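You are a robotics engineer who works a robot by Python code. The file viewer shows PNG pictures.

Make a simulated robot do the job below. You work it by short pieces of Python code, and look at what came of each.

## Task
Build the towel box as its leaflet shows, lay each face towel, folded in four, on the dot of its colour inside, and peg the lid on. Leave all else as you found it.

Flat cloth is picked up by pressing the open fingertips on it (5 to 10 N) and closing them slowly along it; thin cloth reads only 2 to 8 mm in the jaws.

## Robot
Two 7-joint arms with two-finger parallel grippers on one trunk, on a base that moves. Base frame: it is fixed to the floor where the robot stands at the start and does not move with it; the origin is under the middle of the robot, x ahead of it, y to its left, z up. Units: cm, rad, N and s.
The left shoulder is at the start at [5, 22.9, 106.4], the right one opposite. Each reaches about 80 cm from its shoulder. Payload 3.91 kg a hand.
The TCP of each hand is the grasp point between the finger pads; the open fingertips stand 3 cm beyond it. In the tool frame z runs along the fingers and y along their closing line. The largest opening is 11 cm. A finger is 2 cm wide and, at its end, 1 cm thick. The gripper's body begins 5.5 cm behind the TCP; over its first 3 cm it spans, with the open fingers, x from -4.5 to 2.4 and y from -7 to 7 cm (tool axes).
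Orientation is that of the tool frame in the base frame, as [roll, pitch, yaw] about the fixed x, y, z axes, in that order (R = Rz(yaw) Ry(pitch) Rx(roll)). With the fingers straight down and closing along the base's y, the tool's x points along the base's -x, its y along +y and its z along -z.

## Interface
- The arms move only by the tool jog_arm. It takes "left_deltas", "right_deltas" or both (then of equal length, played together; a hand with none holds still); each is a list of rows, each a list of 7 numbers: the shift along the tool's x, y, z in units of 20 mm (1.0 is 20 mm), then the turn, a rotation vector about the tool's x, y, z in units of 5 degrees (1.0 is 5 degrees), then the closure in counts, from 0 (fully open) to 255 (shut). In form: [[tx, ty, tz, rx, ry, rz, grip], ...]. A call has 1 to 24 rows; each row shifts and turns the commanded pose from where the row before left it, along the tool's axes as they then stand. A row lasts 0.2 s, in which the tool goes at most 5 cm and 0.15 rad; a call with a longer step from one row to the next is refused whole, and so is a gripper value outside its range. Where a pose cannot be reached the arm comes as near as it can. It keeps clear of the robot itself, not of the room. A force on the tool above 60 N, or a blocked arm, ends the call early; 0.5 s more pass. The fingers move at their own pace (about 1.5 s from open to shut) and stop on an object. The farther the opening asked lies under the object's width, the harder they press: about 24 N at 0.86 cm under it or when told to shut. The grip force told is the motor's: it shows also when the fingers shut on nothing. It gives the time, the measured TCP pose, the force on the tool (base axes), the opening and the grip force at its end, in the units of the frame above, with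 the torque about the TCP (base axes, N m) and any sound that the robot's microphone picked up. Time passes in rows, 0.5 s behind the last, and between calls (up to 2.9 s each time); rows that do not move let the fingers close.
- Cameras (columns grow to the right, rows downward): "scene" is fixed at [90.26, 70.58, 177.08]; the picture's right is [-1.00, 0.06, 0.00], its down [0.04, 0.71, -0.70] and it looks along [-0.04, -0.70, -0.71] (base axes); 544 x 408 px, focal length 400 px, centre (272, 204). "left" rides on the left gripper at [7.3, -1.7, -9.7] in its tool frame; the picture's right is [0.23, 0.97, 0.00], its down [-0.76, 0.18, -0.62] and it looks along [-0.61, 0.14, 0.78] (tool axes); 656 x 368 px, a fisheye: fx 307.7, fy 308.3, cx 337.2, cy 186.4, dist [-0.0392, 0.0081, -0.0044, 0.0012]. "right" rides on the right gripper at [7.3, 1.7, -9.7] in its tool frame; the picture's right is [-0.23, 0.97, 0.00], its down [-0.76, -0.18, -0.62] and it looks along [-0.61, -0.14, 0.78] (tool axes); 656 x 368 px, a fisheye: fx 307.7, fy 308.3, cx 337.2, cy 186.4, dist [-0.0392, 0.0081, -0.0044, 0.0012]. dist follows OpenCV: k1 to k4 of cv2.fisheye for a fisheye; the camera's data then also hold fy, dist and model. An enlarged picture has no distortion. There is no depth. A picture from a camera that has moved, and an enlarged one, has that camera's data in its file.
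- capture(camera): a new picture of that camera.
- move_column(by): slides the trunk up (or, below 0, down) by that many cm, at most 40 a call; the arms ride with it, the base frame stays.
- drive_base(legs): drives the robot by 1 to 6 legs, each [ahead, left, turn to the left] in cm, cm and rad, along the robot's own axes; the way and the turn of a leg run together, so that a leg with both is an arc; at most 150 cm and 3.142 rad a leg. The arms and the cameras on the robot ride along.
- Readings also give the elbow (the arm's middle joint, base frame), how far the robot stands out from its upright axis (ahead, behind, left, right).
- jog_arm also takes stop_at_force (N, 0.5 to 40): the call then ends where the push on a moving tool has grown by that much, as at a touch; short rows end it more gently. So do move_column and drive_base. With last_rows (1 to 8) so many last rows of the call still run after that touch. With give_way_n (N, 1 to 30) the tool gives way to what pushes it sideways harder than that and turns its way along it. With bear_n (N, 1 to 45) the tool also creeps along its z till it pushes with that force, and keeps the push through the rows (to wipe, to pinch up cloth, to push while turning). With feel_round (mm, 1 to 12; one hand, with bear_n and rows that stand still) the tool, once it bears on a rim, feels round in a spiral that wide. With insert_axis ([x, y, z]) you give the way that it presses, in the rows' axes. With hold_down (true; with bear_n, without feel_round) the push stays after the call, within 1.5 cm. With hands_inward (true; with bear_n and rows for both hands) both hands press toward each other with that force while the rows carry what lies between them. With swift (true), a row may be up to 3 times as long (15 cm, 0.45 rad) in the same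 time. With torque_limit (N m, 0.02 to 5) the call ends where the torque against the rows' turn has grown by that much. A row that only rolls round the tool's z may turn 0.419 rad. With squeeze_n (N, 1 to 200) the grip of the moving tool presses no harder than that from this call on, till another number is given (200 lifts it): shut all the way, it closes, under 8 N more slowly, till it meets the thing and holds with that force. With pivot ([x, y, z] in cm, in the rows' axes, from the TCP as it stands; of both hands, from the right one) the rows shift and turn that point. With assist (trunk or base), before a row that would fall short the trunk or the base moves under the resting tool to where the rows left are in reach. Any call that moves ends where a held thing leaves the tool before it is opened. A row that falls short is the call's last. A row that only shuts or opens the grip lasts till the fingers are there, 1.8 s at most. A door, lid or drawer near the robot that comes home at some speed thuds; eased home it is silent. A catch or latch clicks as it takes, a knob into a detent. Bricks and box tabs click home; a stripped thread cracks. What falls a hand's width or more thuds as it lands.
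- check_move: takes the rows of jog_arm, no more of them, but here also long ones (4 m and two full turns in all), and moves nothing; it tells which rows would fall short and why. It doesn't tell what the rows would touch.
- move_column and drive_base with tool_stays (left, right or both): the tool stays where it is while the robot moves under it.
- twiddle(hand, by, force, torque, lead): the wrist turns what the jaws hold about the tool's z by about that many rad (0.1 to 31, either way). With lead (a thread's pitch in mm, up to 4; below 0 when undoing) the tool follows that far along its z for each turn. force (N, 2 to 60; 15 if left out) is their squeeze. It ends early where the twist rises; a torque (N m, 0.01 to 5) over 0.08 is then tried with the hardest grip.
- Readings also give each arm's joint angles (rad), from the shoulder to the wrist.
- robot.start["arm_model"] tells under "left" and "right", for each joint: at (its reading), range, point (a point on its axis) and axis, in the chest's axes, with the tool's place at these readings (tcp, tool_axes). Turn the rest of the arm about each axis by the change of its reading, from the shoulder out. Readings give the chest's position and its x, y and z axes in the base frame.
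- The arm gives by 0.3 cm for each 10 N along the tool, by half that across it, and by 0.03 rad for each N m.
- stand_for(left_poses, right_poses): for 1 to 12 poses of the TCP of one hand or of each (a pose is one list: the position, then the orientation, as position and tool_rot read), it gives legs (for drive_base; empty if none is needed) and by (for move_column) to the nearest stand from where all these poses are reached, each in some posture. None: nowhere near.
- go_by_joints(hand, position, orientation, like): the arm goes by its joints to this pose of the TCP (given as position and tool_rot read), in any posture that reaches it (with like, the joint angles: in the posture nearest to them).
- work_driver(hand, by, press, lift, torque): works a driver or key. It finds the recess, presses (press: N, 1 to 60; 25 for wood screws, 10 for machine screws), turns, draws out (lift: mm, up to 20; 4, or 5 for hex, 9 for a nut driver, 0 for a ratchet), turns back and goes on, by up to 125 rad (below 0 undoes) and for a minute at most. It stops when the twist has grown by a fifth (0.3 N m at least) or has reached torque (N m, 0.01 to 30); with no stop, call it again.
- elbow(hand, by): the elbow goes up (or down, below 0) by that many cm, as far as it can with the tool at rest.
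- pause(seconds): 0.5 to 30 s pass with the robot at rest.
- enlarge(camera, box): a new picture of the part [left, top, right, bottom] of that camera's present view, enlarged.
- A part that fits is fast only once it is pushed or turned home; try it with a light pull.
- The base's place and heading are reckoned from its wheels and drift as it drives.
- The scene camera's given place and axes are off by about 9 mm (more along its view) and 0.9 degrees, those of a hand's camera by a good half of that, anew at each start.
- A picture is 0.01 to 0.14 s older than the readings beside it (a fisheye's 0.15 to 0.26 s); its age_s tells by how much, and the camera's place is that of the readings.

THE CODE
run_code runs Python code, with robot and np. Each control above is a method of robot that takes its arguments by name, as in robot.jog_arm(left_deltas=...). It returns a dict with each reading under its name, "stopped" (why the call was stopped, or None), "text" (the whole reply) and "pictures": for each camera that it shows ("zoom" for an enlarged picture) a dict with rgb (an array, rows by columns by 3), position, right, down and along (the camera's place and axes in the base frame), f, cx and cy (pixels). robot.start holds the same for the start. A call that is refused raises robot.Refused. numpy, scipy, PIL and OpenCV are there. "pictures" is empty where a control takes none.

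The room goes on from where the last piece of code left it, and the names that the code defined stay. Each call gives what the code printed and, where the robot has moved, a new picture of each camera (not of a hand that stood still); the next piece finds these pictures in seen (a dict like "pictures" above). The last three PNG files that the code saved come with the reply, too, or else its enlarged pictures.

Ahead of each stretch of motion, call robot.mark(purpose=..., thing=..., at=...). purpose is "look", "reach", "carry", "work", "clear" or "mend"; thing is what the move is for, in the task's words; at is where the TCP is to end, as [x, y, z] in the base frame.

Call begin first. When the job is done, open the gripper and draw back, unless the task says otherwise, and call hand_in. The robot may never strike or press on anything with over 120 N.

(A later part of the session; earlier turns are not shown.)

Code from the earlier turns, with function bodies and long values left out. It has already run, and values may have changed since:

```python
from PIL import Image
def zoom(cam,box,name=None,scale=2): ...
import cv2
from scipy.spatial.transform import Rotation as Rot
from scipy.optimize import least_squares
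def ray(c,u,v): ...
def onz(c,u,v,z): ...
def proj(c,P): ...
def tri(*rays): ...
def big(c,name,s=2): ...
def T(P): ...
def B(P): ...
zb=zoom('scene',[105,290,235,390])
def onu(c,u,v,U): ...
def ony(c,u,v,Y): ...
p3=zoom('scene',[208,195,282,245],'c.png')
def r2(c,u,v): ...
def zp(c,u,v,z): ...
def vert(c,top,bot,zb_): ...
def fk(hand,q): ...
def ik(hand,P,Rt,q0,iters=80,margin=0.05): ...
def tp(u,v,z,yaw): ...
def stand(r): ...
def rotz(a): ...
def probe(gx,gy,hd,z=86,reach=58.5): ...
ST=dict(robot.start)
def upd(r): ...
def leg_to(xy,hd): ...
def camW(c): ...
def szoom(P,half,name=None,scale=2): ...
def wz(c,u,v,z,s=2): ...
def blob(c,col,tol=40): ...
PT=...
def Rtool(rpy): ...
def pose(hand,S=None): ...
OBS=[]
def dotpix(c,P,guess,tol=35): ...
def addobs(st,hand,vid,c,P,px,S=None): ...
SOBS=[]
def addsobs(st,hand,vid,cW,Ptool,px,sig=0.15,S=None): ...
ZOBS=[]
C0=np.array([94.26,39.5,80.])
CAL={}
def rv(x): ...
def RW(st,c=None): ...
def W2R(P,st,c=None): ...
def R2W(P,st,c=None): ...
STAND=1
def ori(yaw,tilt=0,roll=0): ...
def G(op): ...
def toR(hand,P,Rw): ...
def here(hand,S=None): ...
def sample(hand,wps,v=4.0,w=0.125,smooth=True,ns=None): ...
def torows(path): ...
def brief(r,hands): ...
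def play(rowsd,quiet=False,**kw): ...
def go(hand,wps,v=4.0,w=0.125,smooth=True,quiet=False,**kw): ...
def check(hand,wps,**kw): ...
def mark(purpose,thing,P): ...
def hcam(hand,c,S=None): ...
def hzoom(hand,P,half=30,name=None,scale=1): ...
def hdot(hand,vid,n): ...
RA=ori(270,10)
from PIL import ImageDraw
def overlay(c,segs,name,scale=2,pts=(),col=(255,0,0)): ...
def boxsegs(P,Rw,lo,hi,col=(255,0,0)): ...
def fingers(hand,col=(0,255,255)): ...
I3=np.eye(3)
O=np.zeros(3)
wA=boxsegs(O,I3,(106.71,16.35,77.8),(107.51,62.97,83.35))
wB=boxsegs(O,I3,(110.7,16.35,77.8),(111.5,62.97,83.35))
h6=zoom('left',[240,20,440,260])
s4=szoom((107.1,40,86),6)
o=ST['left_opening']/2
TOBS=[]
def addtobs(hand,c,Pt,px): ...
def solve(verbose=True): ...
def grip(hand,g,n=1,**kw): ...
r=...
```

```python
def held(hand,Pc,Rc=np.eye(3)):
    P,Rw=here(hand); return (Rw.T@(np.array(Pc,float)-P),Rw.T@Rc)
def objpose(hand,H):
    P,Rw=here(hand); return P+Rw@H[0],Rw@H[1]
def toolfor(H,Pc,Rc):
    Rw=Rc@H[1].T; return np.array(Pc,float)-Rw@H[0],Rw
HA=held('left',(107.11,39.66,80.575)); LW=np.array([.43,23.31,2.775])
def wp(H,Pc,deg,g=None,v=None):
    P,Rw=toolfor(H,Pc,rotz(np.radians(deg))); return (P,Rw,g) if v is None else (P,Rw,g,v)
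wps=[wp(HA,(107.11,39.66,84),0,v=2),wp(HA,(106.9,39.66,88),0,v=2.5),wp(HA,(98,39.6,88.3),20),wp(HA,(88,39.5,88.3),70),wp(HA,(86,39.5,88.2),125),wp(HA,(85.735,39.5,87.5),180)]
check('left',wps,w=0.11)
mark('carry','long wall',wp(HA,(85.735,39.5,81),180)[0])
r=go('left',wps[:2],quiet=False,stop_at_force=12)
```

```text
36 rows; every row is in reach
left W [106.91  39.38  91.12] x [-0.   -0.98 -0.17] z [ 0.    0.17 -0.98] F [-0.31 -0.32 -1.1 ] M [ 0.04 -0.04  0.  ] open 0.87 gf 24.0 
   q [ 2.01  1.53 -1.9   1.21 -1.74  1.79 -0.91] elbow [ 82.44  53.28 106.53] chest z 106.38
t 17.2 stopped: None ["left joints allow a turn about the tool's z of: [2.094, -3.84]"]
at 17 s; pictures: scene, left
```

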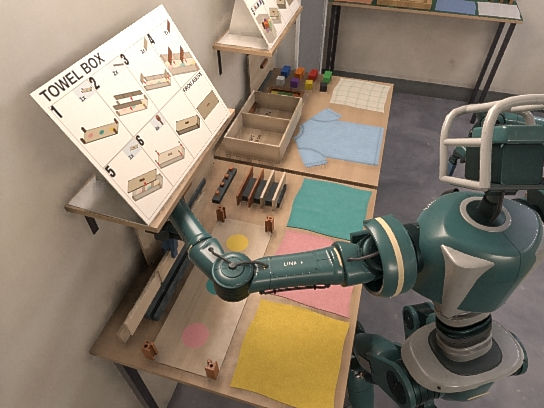

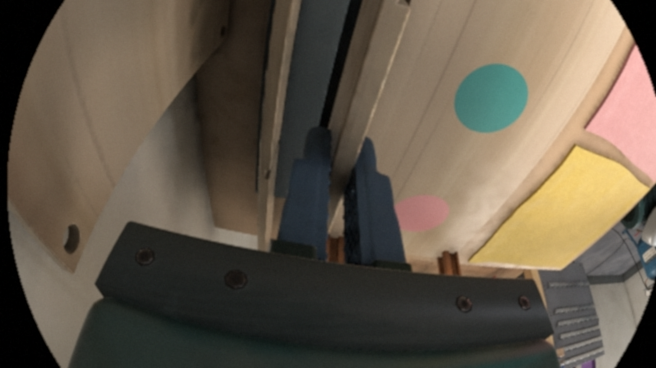

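```python
r=go('left',wps[2:],w=0.11)
def postsegs(col=(0,255,0)):
    s=[]
    for n in('hNR','hFR','hNL','hFL'):
        P=PT[n]; sv=1 if n[2]=='R' else -1; su=1 if n[1]=='N' else -1
        a=[P+[-.56,sv*1.35,0],P+[-.56,sv*.7,0],P+[.56,sv*.7,0],P+[.56,sv*1.35,0]]
        b=[P+[su*1.35,-.56,0],P+[su*.7,-.56,0],P+[su*.7,.56,0],P+[su*1.35,.56,0]]
        for l in(a,b): s+=[(l[i],l[i+1],col) for i in range(3)]
    return s
Pc,Rc=objpose('left',HA); print(Pc,Rot.from_matrix(Rc).as_euler('xyz',degrees=True))
sg=boxsegs(Pc,Rc,-LW,LW)
e1=szoom((85.7,62,86),5); overlay(e1,sg+postsegs(),'a.png')
e2=szoom((85.7,17,86),6); overlay(e2,sg+postsegs(),'b.png')
```

```text
left W [85.79 39.76 90.64] x [ 0.    0.99 -0.17] z [-0.01 -0.17 -0.98] F [ 0.44 -0.06 -0.7 ] M [ 0.01  0.07 -0.  ] open 0.87 gf 24.4 
   q [ 1.52  2.18 -1.43  2.18 -1.39  1.51  2.58] elbow [ 68.39  67.23 106.97] chest z 106.57
t 24.5 stopped: None ["left joints allow a turn about the tool's z of: [5.585, -0.349]"]
[85.76 39.54 87.55] [ -0.18  -0.34 179.87]
at 24 s; pictures: scene, left, a.png, b.png
```

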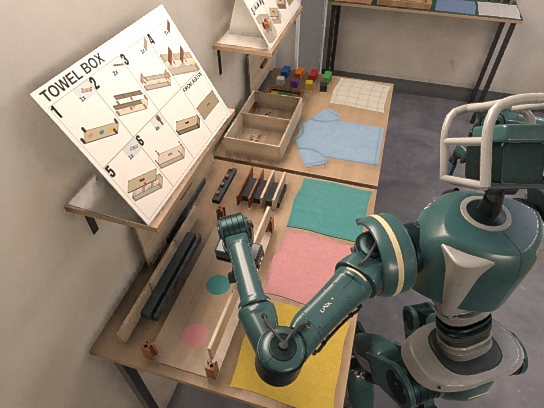

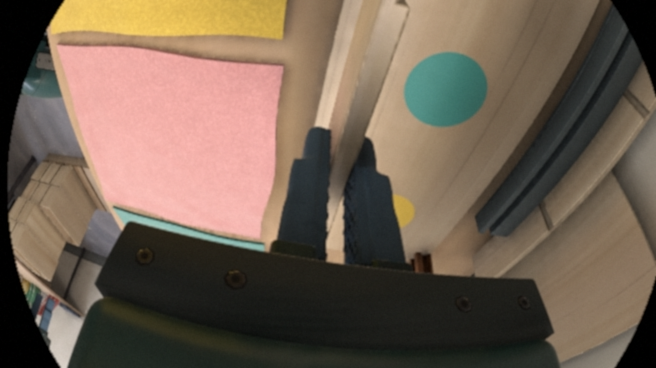

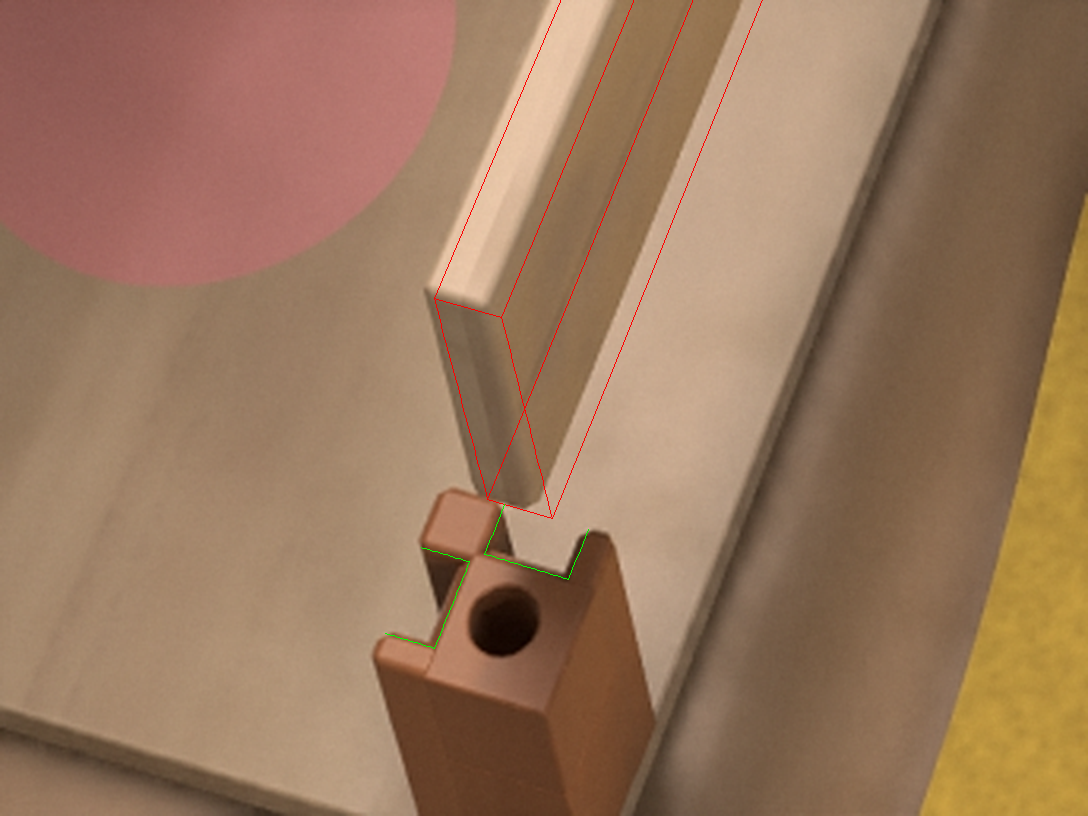

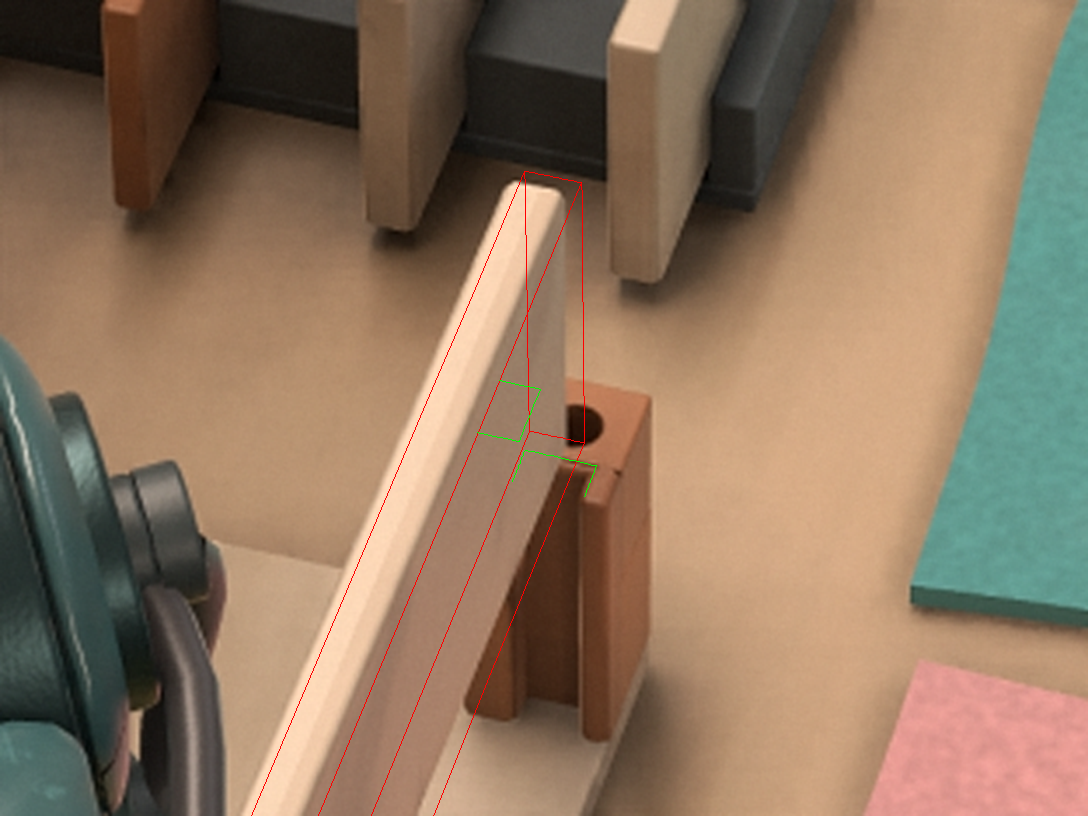

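```python
hdot('left',4,'teal')
for n in('pinkFL','yelFR','pinkFR'):
    z=hzoom('left',PT[n],25); print(n,proj(hcam('left',z),PT[n])); globals()['k_'+n]=z
im=np.hstack([globals()['k_'+n]['rgb'] for n in('pinkFL','yelFR','pinkFR')]); Image.fromarray(im).save('c.png')
S4=dict(ST)
HA=held('left',Pc+[0.19,0.07,0],Rc)
r=go('left',[wp(HA,(85.735,39.5,87.0),180,v=1),wp(HA,(85.735,39.5,84.8),180,v=0.6)],stop_at_force=4)
Pc,Rc=objpose('left',HA); print(Pc,Rot.from_matrix(Rc).as_euler('xyz',degrees=True))
sg=boxsegs(Pc,Rc,-LW,LW)
e1=szoom((85.7,62,85),5); overlay(e1,sg+postsegs(),'a.png')
e2=szoom((85.7,17,85),6); overlay(e2,sg+postsegs(),'b.png')
```

```text
teal [267.75 381.48] [281.83 375.62] (6.8609466552734375, 6.902883529663086)
pinkFL [347.71 345.18]
yelFR [350.47 356.38]
pinkFR [337.56 323.35]
left W [85.54 39.62 87.89] x [ 0.    0.99 -0.17] z [ 0.   -0.17 -0.99] F [ 0.32 -1.58  0.6 ] M [0.25 0.02 0.  ] open 0.87 gf 24.0 
   q [ 1.5   2.19 -1.51  2.2  -1.45  1.41  2.58] elbow [ 68.12  67.38 107.17] chest z 106.57
t 26.2 stopped: None ["left joints allow a turn about the tool's z of: [5.585, -0.349]"]
[85.74 39.48 84.81] [ -0.41   0.22 179.86]
at 26 s; pictures: scene, left, c.png, a.png, b.png
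```

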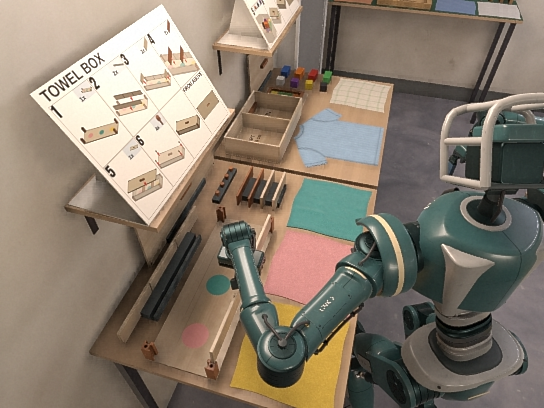

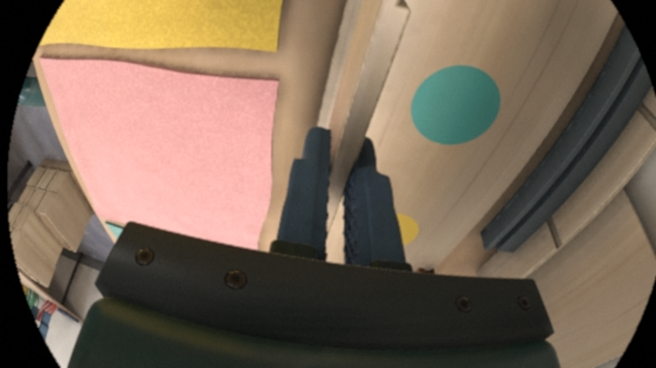

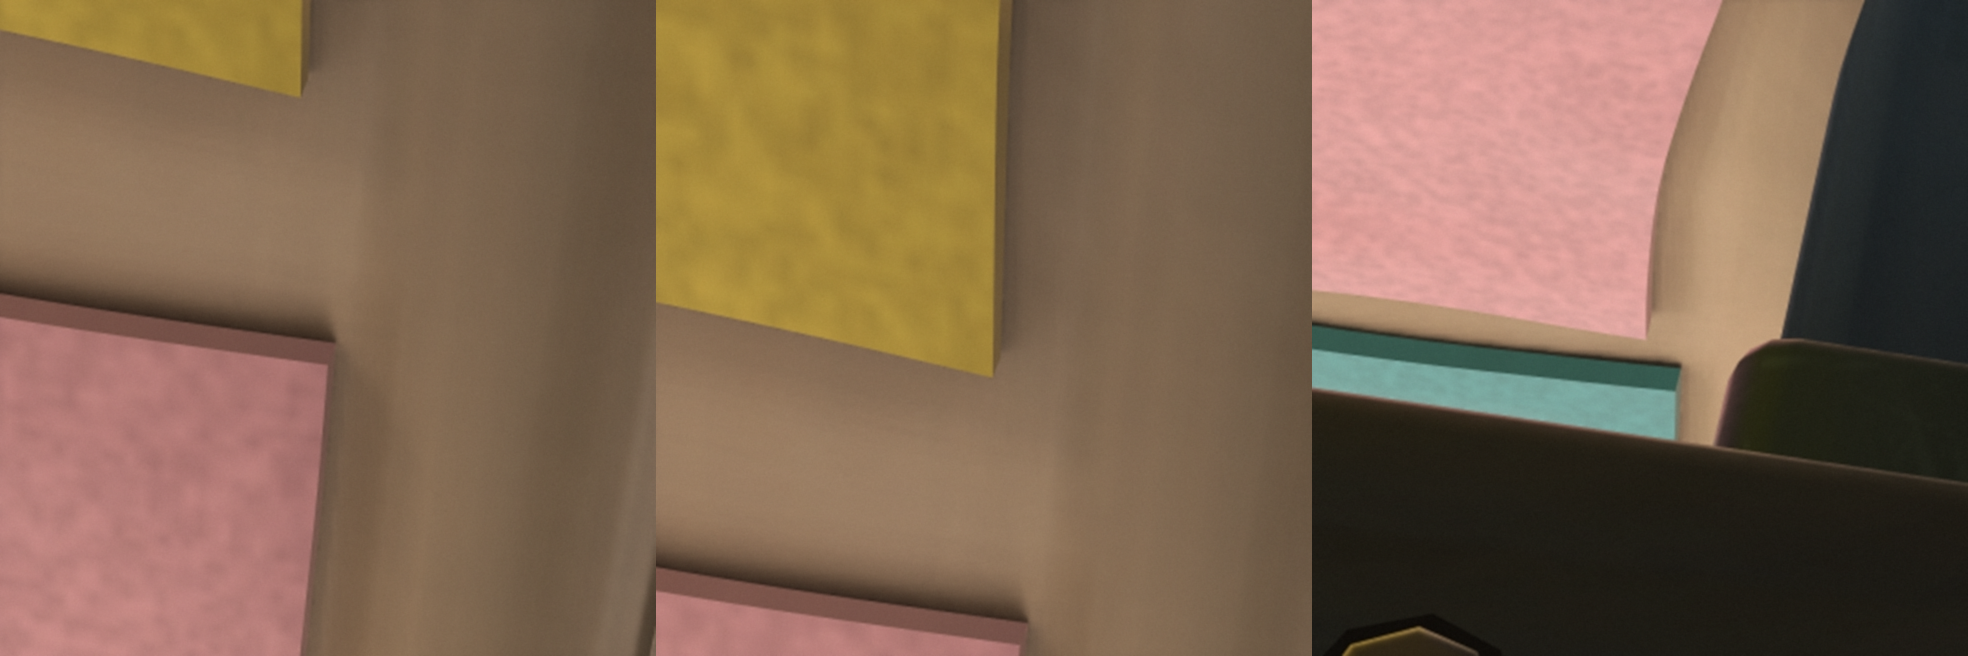

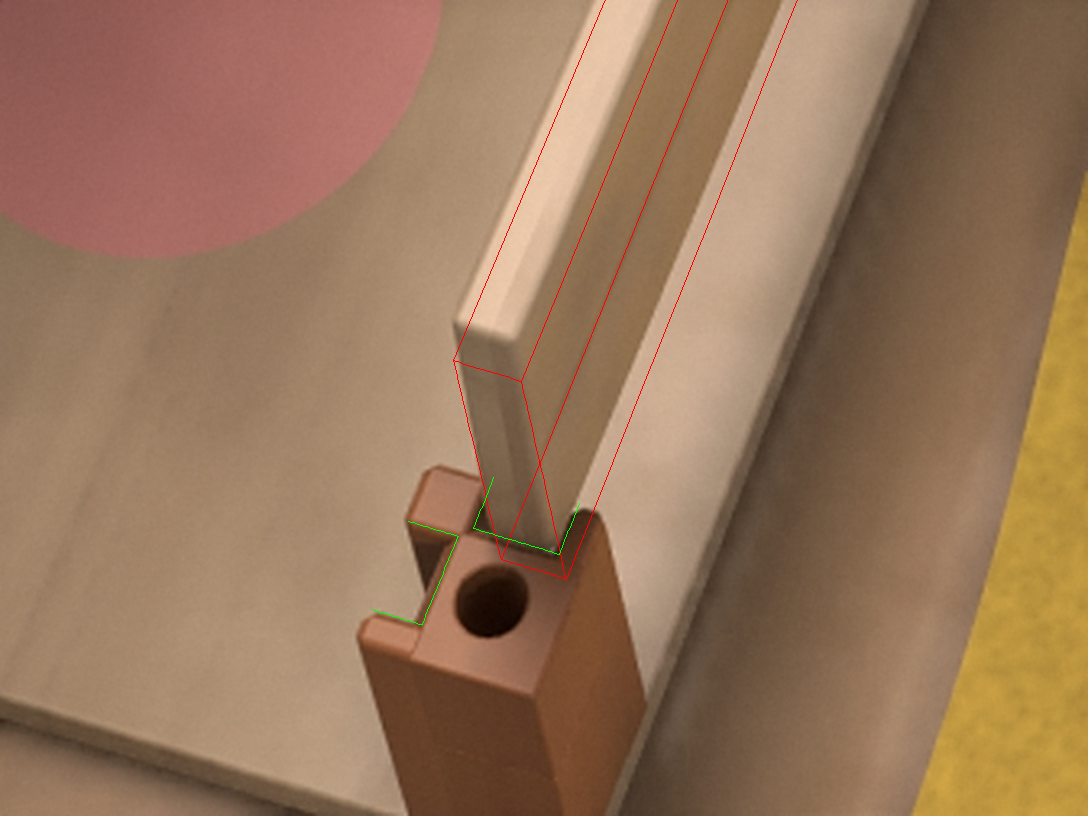

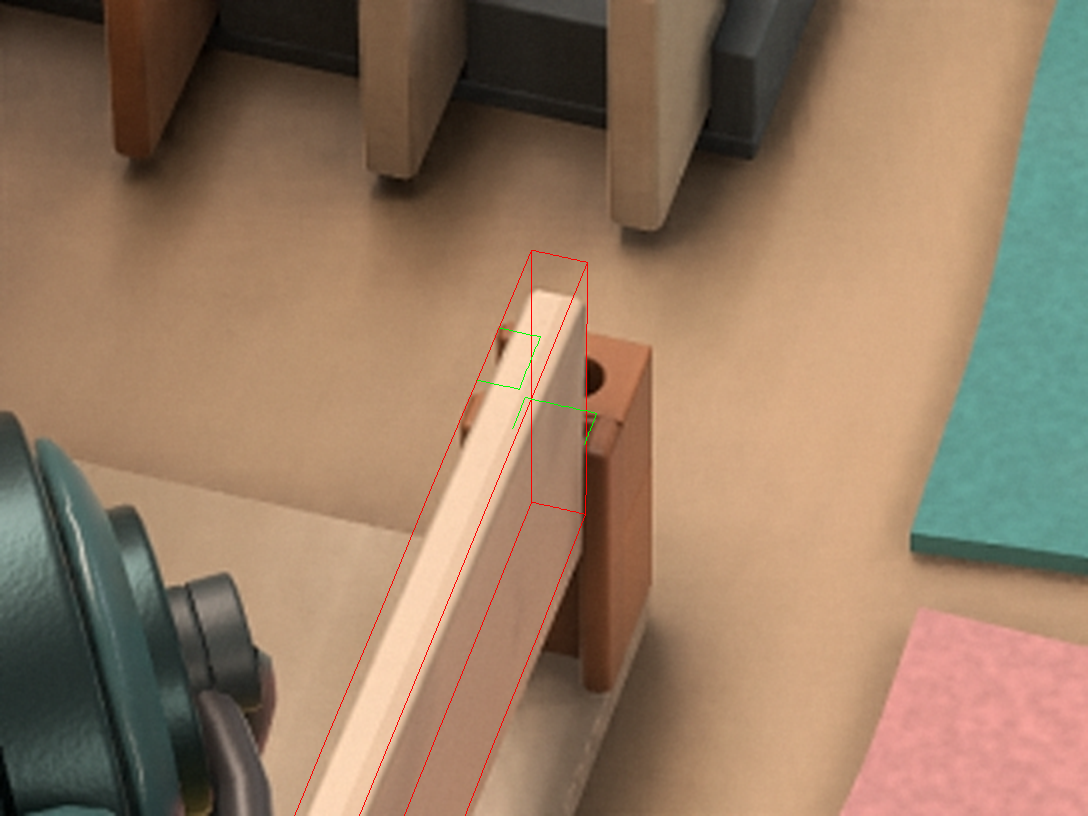

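```python
for n,px in dict(pinkFL=(329,365),yelFR=(337,377),pinkFR=(334,339)).items(): addobs(1,'left',4,globals()['k_'+n],PT[n],px,S4)
Rc2=rv([np.radians(1.85),0,0])@Rc
HA=held('left',Pc+[0,0.2,0.1],Rc2)
r=go('left',[wp(HA,(85.735,39.5,84.3),180,v=0.6),wp(HA,(85.735,39.5,80.6),180,v=0.7)],w=0.02,stop_at_force=5)
Pc,Rc=objpose('left',HA); print(Pc,Rot.from_matrix(Rc).as_euler('xyz',degrees=True))
sg=boxsegs(Pc,Rc,-LW,LW)
e1=szoom((85.7,62,83),5); overlay(e1,sg+postsegs(),'a.png')
e2=szoom((85.7,17,83),6); overlay(e2,sg+postsegs(),'b.png')
```

```text
left W [85.5  39.5  86.32] x [-0.    0.98 -0.21] z [-0.   -0.21 -0.98] F [ 1.15 -1.51  0.41] M [-0.03  0.07 -0.09] open 0.87 gf 23.7 
   q [ 1.5   2.21 -1.58  2.2  -1.45  1.33  2.56] elbow [ 67.75  67.55 107.06] chest z 106.56
t 28.1 stopped: stopped in row 6 (left hand): the force on the tool changed by as much as was asked; the commanded pose now lies on the row's line, as far along as the tool got ["left joints allow a turn about the tool's z of: [5.585, -0.349]", "stopped in row 6 (left hand): the force on the tool changed by as much as was asked; the commanded pose now lies on the row's line, as far along as the tool got"]
[85.69 39.43 83.33] [   0.26    0.05 -179.84]
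at 28 s; pictures: scene, left, a.png, b.png
```

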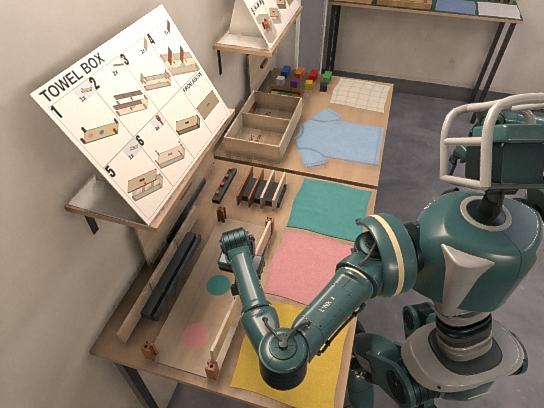

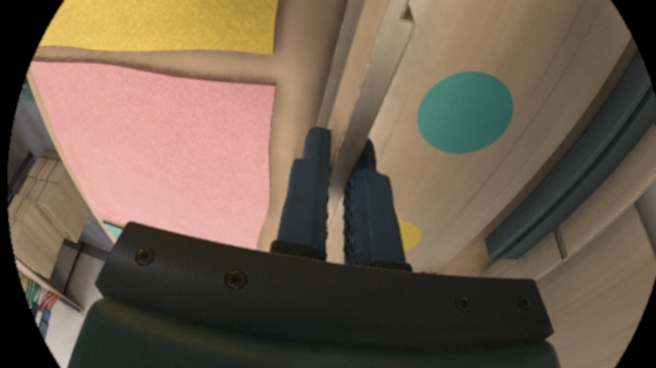

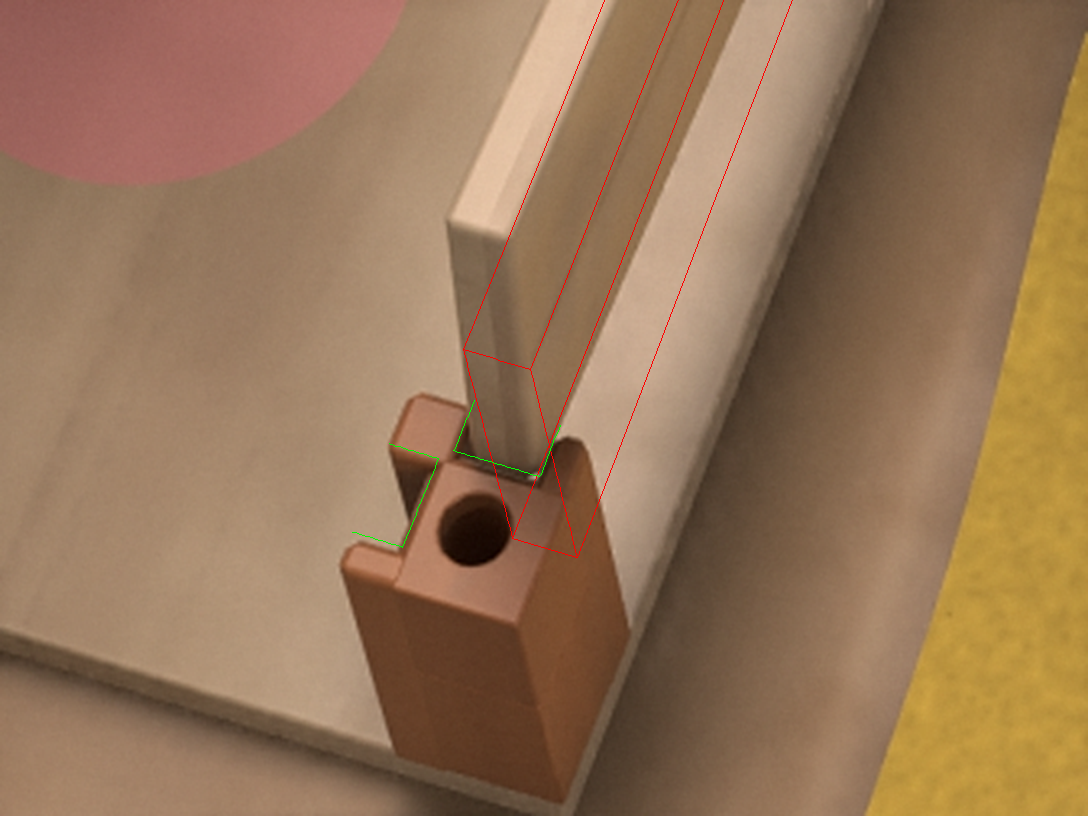

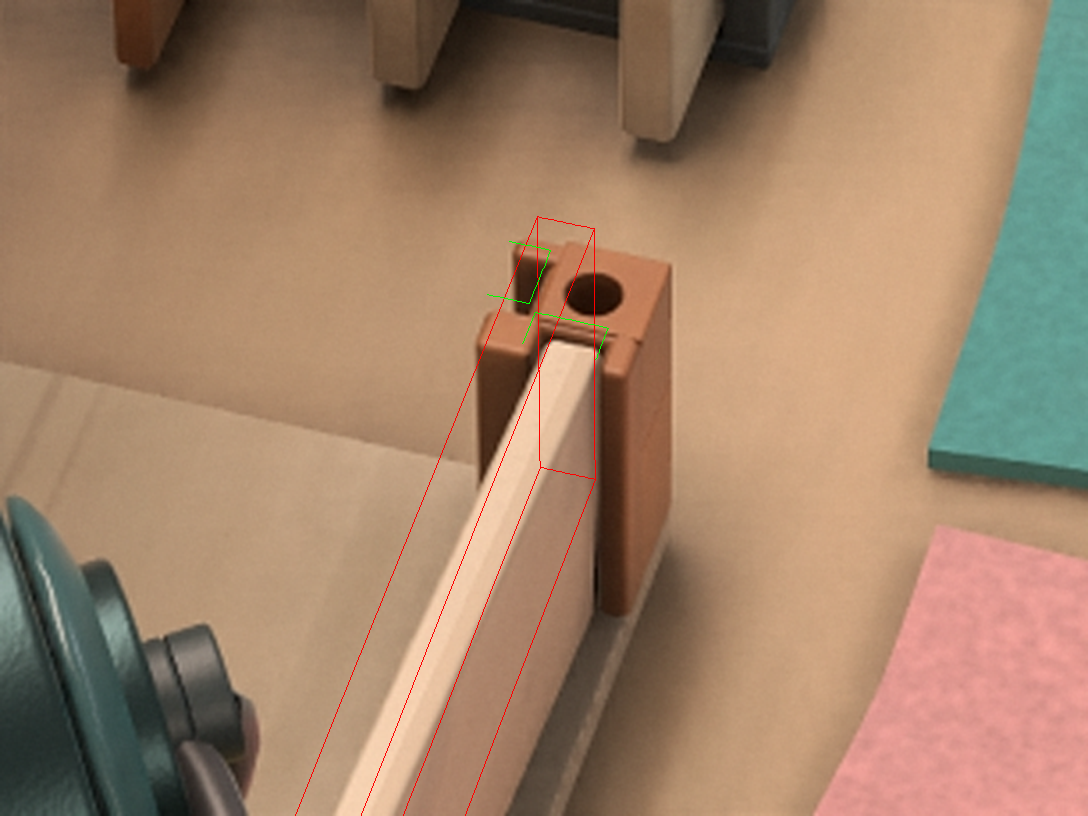

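```python
e1=szoom((85.7,63,84.5),2.5,'a.png')
e2=szoom((85.7,16,82),3.5,'b.png')
e3=szoom((102.8,63.8,83.8),2.5); e4=szoom((102.8,15.2,83.8),2.5)
def hole(c,P,thr=0.55):
    u,v=proj(c,P); g=c['rgb'].astype(float).sum(2); g=cv2.GaussianBlur(g,(0,0),1.2)
    rad=0.5*c['f']/((P-c['position'])@c['along']); yy,xx=np.mgrid[:g.shape[0],:g.shape[1]]
    near=np.hypot(xx+.5-u,yy+.5-v)<2.2*rad
    j=np.argmin(np.where(np.hypot(xx+.5-u,yy+.5-v)<1.2*rad,g,1e9)); y0,x0=np.unravel_index(j,g.shape)
    hi=np.percentile(g[near],75); m=((g<g[y0,x0]+thr*(hi-g[y0,x0]))&near).astype(np.uint8)
    m=cv2.morphologyEx(m,cv2.MORPH_OPEN,np.ones((5,5)))
    n,lab=cv2.connectedComponents(m); m=(lab==lab[y0,x0]).astype(np.uint8)
    cn=max(cv2.findContours(m,cv2.RETR_EXTERNAL,cv2.CHAIN_APPROX_NONE)[0],key=len)[:,0]+0.5
    pts=np.array([onz(c,a,b,P[2])[:2] for a,b in cn]); el=cv2.fitEllipse(pts.astype(np.float32))
    return np.array([*el[0],P[2]]),np.array(el[1])
for c,n in((e1,'hNL'),(e2,'hNR'),(e3,'hFL'),(e4,'hFR')): print(n,hole(c,PT[n]),PT[n])
```

```text
hNL (array([85.65, 63.95, 83.8 ]), array([0.87, 0.89])) [85.72 63.83 83.8 ]
hNR (array([85.58, 15.3 , 83.8 ]), array([0.84, 0.86])) [85.75 15.15 83.8 ]
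hFL (array([102.7 ,  63.96,  83.8 ]), array([0.82, 0.84])) [102.78  63.86  83.8 ]
hFR (array([102.59,  15.29,  83.8 ]), array([0.83, 0.86])) [102.78  15.2   83.8 ]
at 28 s; pictures: a.png, b.png
```

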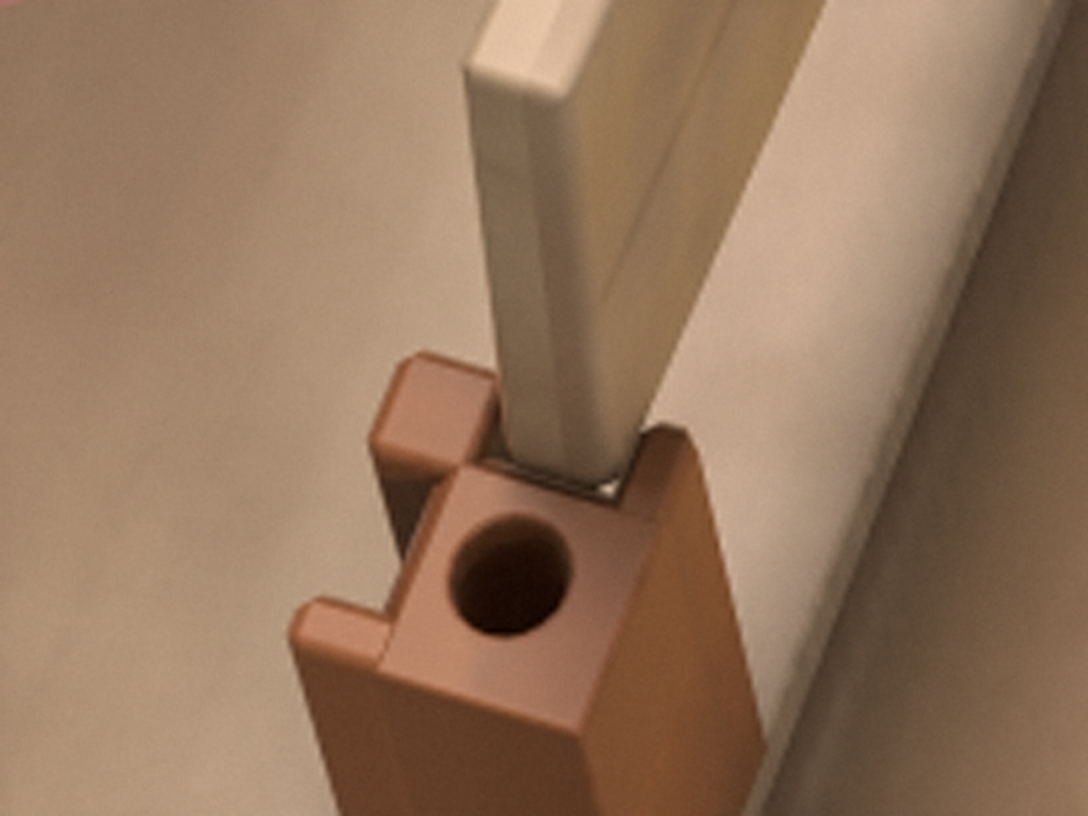

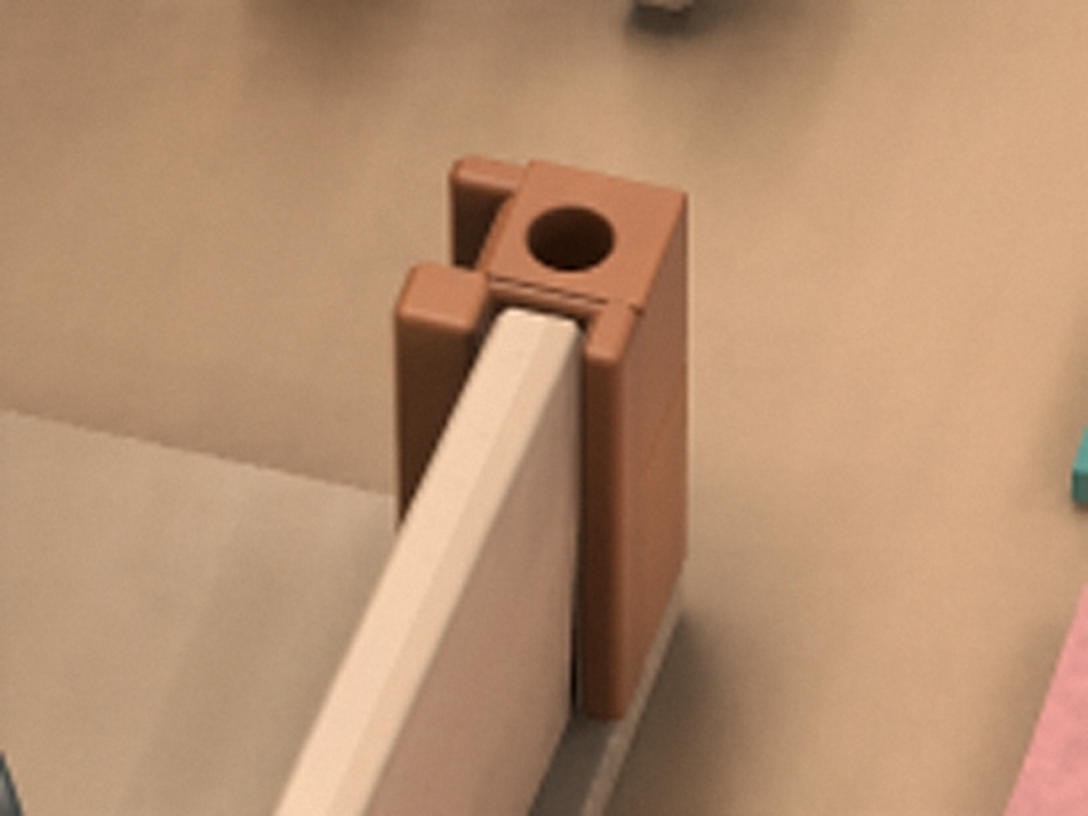

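```python
def fitpose(obs,P0,R0,sig=(1,1,1,.2,.2,.2)):
    def res(x):
        P=P0+x[:3]; Rr=rv(x[3:])@R0; r=list(x/np.array(sig))
        for c,pl,px in obs:
            og,d=ray(c,*px); q=P+Rr@np.array(pl)-og; r+=list((q-d*(q@d))/0.04)
        return np.array(r)
    s=least_squares(res,np.zeros(6)); print('fit res',np.abs(s.fun[6:]).max().round(1))
    return P0+s.x[:3],rv(s.x[3:])@R0
a,b,c_=.36,23.27,2.72
ob=[(e1,(a,b,c_),(467/2,68/2)),(e1,(-a,b,c_),(566/2,96/2)),(e1,(0,b-.05,-c_),(563/2,478/2)),(e2,(0,-b,c_),(544/2,314/2)),(e2,(-.43,-b,-c_),(573/2,700/2))]
P5,R5=fitpose(ob[:4],np.array([85.69,39.43,83.6]),rv([np.radians(6.5),0,0]),sig=(1,1,.15,.2,.01,.2)); print(P5,Rot.from_matrix(R5).as_euler('xyz',degrees=True))
for pl in[(0,23.31,-2.775),(0,23.31,2.775),(0,-23.31,-2.775),(0,-23.31,2.775)]: print(P5+R5@pl)
print('slot L',[wz(e1,u,v,83.8) for u,v in[(478,460),(618,503),(655,428),(497,385)]])
```

```text
fit res 0.4
[85.6  39.67 83.62] [ 6.45 -0.1  -0.08]
[85.64 63.15 83.49]
[85.63 62.52 89.  ]
[85.58 16.82 78.25]
[85.57 16.2  83.76]
slot L [array([86.22, 63.22, 83.8 ]), array([85.11, 63.23, 83.8 ]), array([85.06, 62.63, 83.8 ]), array([86.3 , 62.66, 83.8 ])]
at 28 s; pictures: none, as the robot has not moved
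```

```python
HA=held('left',P5,R5)
def wq(H,Pc,rx=0,rz=0,g=None,v=None,ry=0):
    P,Rw=toolfor(H,Pc,rotz(np.radians(rz))@rv([np.radians(rx),np.radians(ry),0])); return (P,Rw,g) if v is None else (P,Rw,g,v)
mark('mend','long wall',wq(HA,(85.62,39.6,81))[0])
r=go('left',[wq(HA,(85.62,39.5,85.2),3,-.08,v=.6),wq(HA,(85.62,39.58,83.9),0,-.08,v=.5)],w=0.015,stop_at_force=5)
Pc,Rc=objpose('left',HA); print(Pc,Rot.from_matrix(Rc).as_euler('xyz',degrees=True))
sg=boxsegs(Pc,Rc,-LW,LW)
e1=szoom((85.7,62,85),4); overlay(e1,sg,'a.png')
e2=szoom((85.7,17,84),5); overlay(e2,sg,'b.png')
```

```text
left W [85.54 39.76 86.62] x [-0.    0.95 -0.32] z [-0.   -0.32 -0.95] F [ 0.89  0.19 -0.7 ] M [-0.02  0.11 -0.04] open 0.87 gf 24.5 
   q [ 1.54  2.28 -1.61  2.18 -1.38  1.26  2.46] elbow [ 65.72  68.47 106.35] chest z 106.57
t 30.6 stopped: None ["left joints allow a turn about the tool's z of: [5.411, -0.524]"]
[85.64 39.62 83.92] [-0.25 -0.02 -0.02]
at 31 s; pictures: scene, left, a.png, b.png
```

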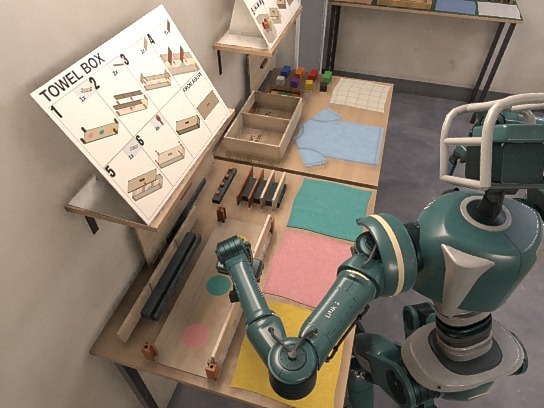

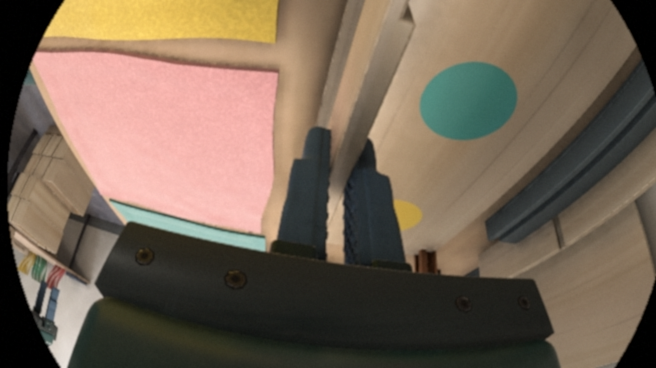

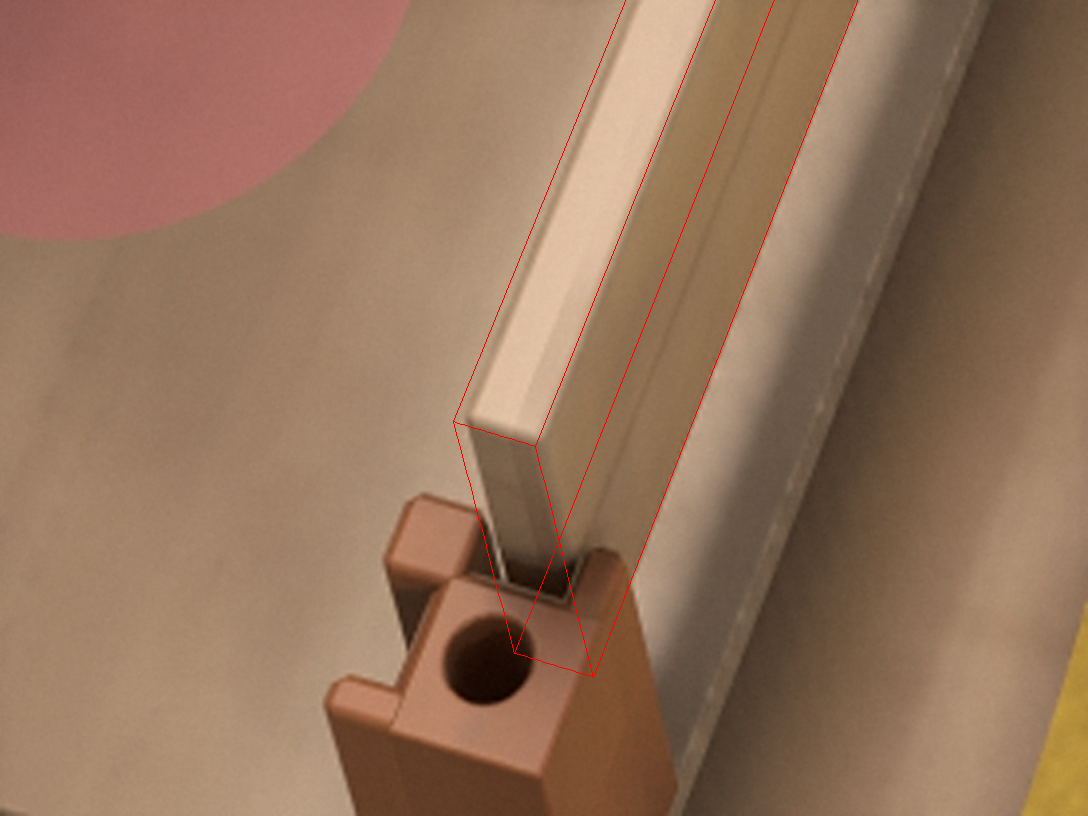

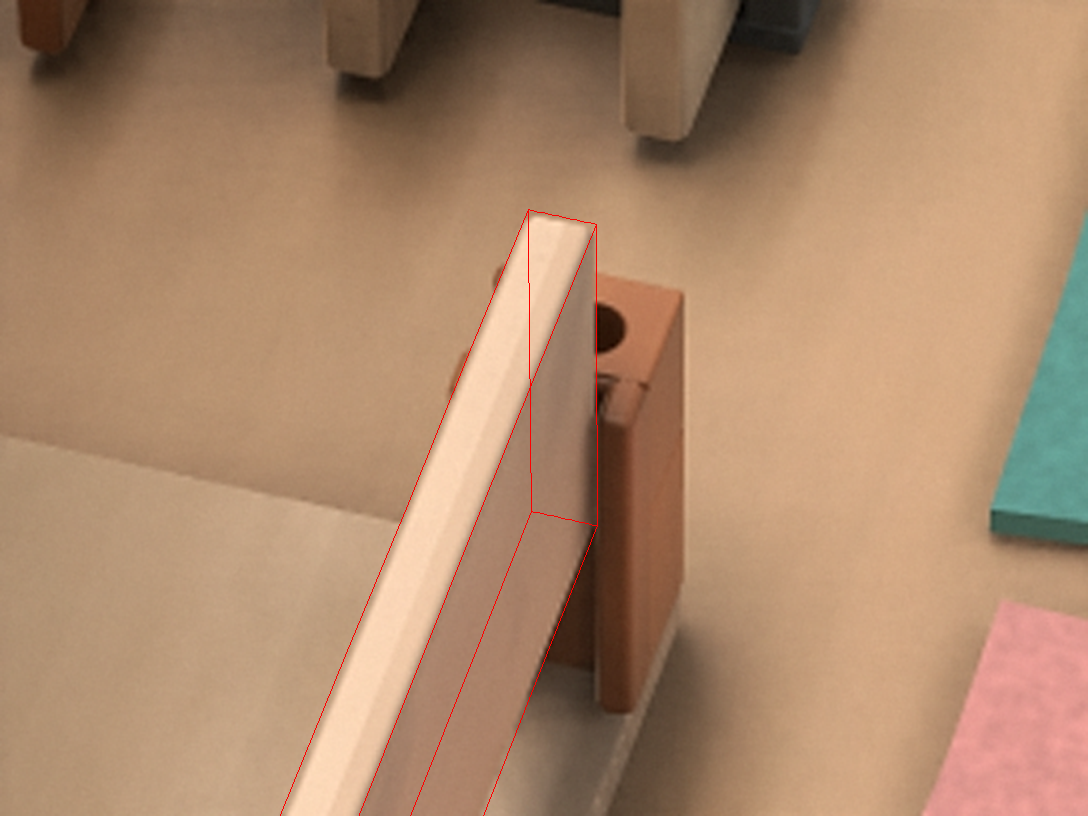

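```python
mark('work','long wall',wq(HA,(85.62,39.6,81))[0])
r=go('left',[wq(HA,(85.63,39.6,80.4),0,-.08,v=.5)],w=0.015,stop_at_force=10)
Pc,Rc=objpose('left',HA); print(Pc,Rot.from_matrix(Rc).as_euler('xyz',degrees=True))
e1=szoom((85.7,62,83),4,'a.png')
e2=szoom((85.7,17,82),5,'b.png')
```

```text
left W [85.5  39.82 83.73] x [-0.    0.95 -0.32] z [-0.   -0.32 -0.95] F [0.88 0.51 1.3 ] M [ 0.06  0.06 -0.06] open 0.87 gf 23.7 
   q [ 1.54  2.27 -1.71  2.18 -1.44  1.18  2.44] elbow [ 66.    68.32 106.17] chest z 106.5
t 33.1 stopped: stopped in row 10 (left hand): the force on the tool changed by as much as was asked; the commanded pose now lies on the row's line, as far along as the tool got ["left joints allow a turn about the tool's z of: [5.411, -0.524]", "stopped in row 10 (left hand): the force on the tool changed by as much as was asked; the commanded pose now lies on the row's line, as far along as the tool got"]
[85.6  39.68 81.04] [-0.14 -0.13 -0.1 ]
at 33 s; pictures: scene, left, a.png, b.png
```

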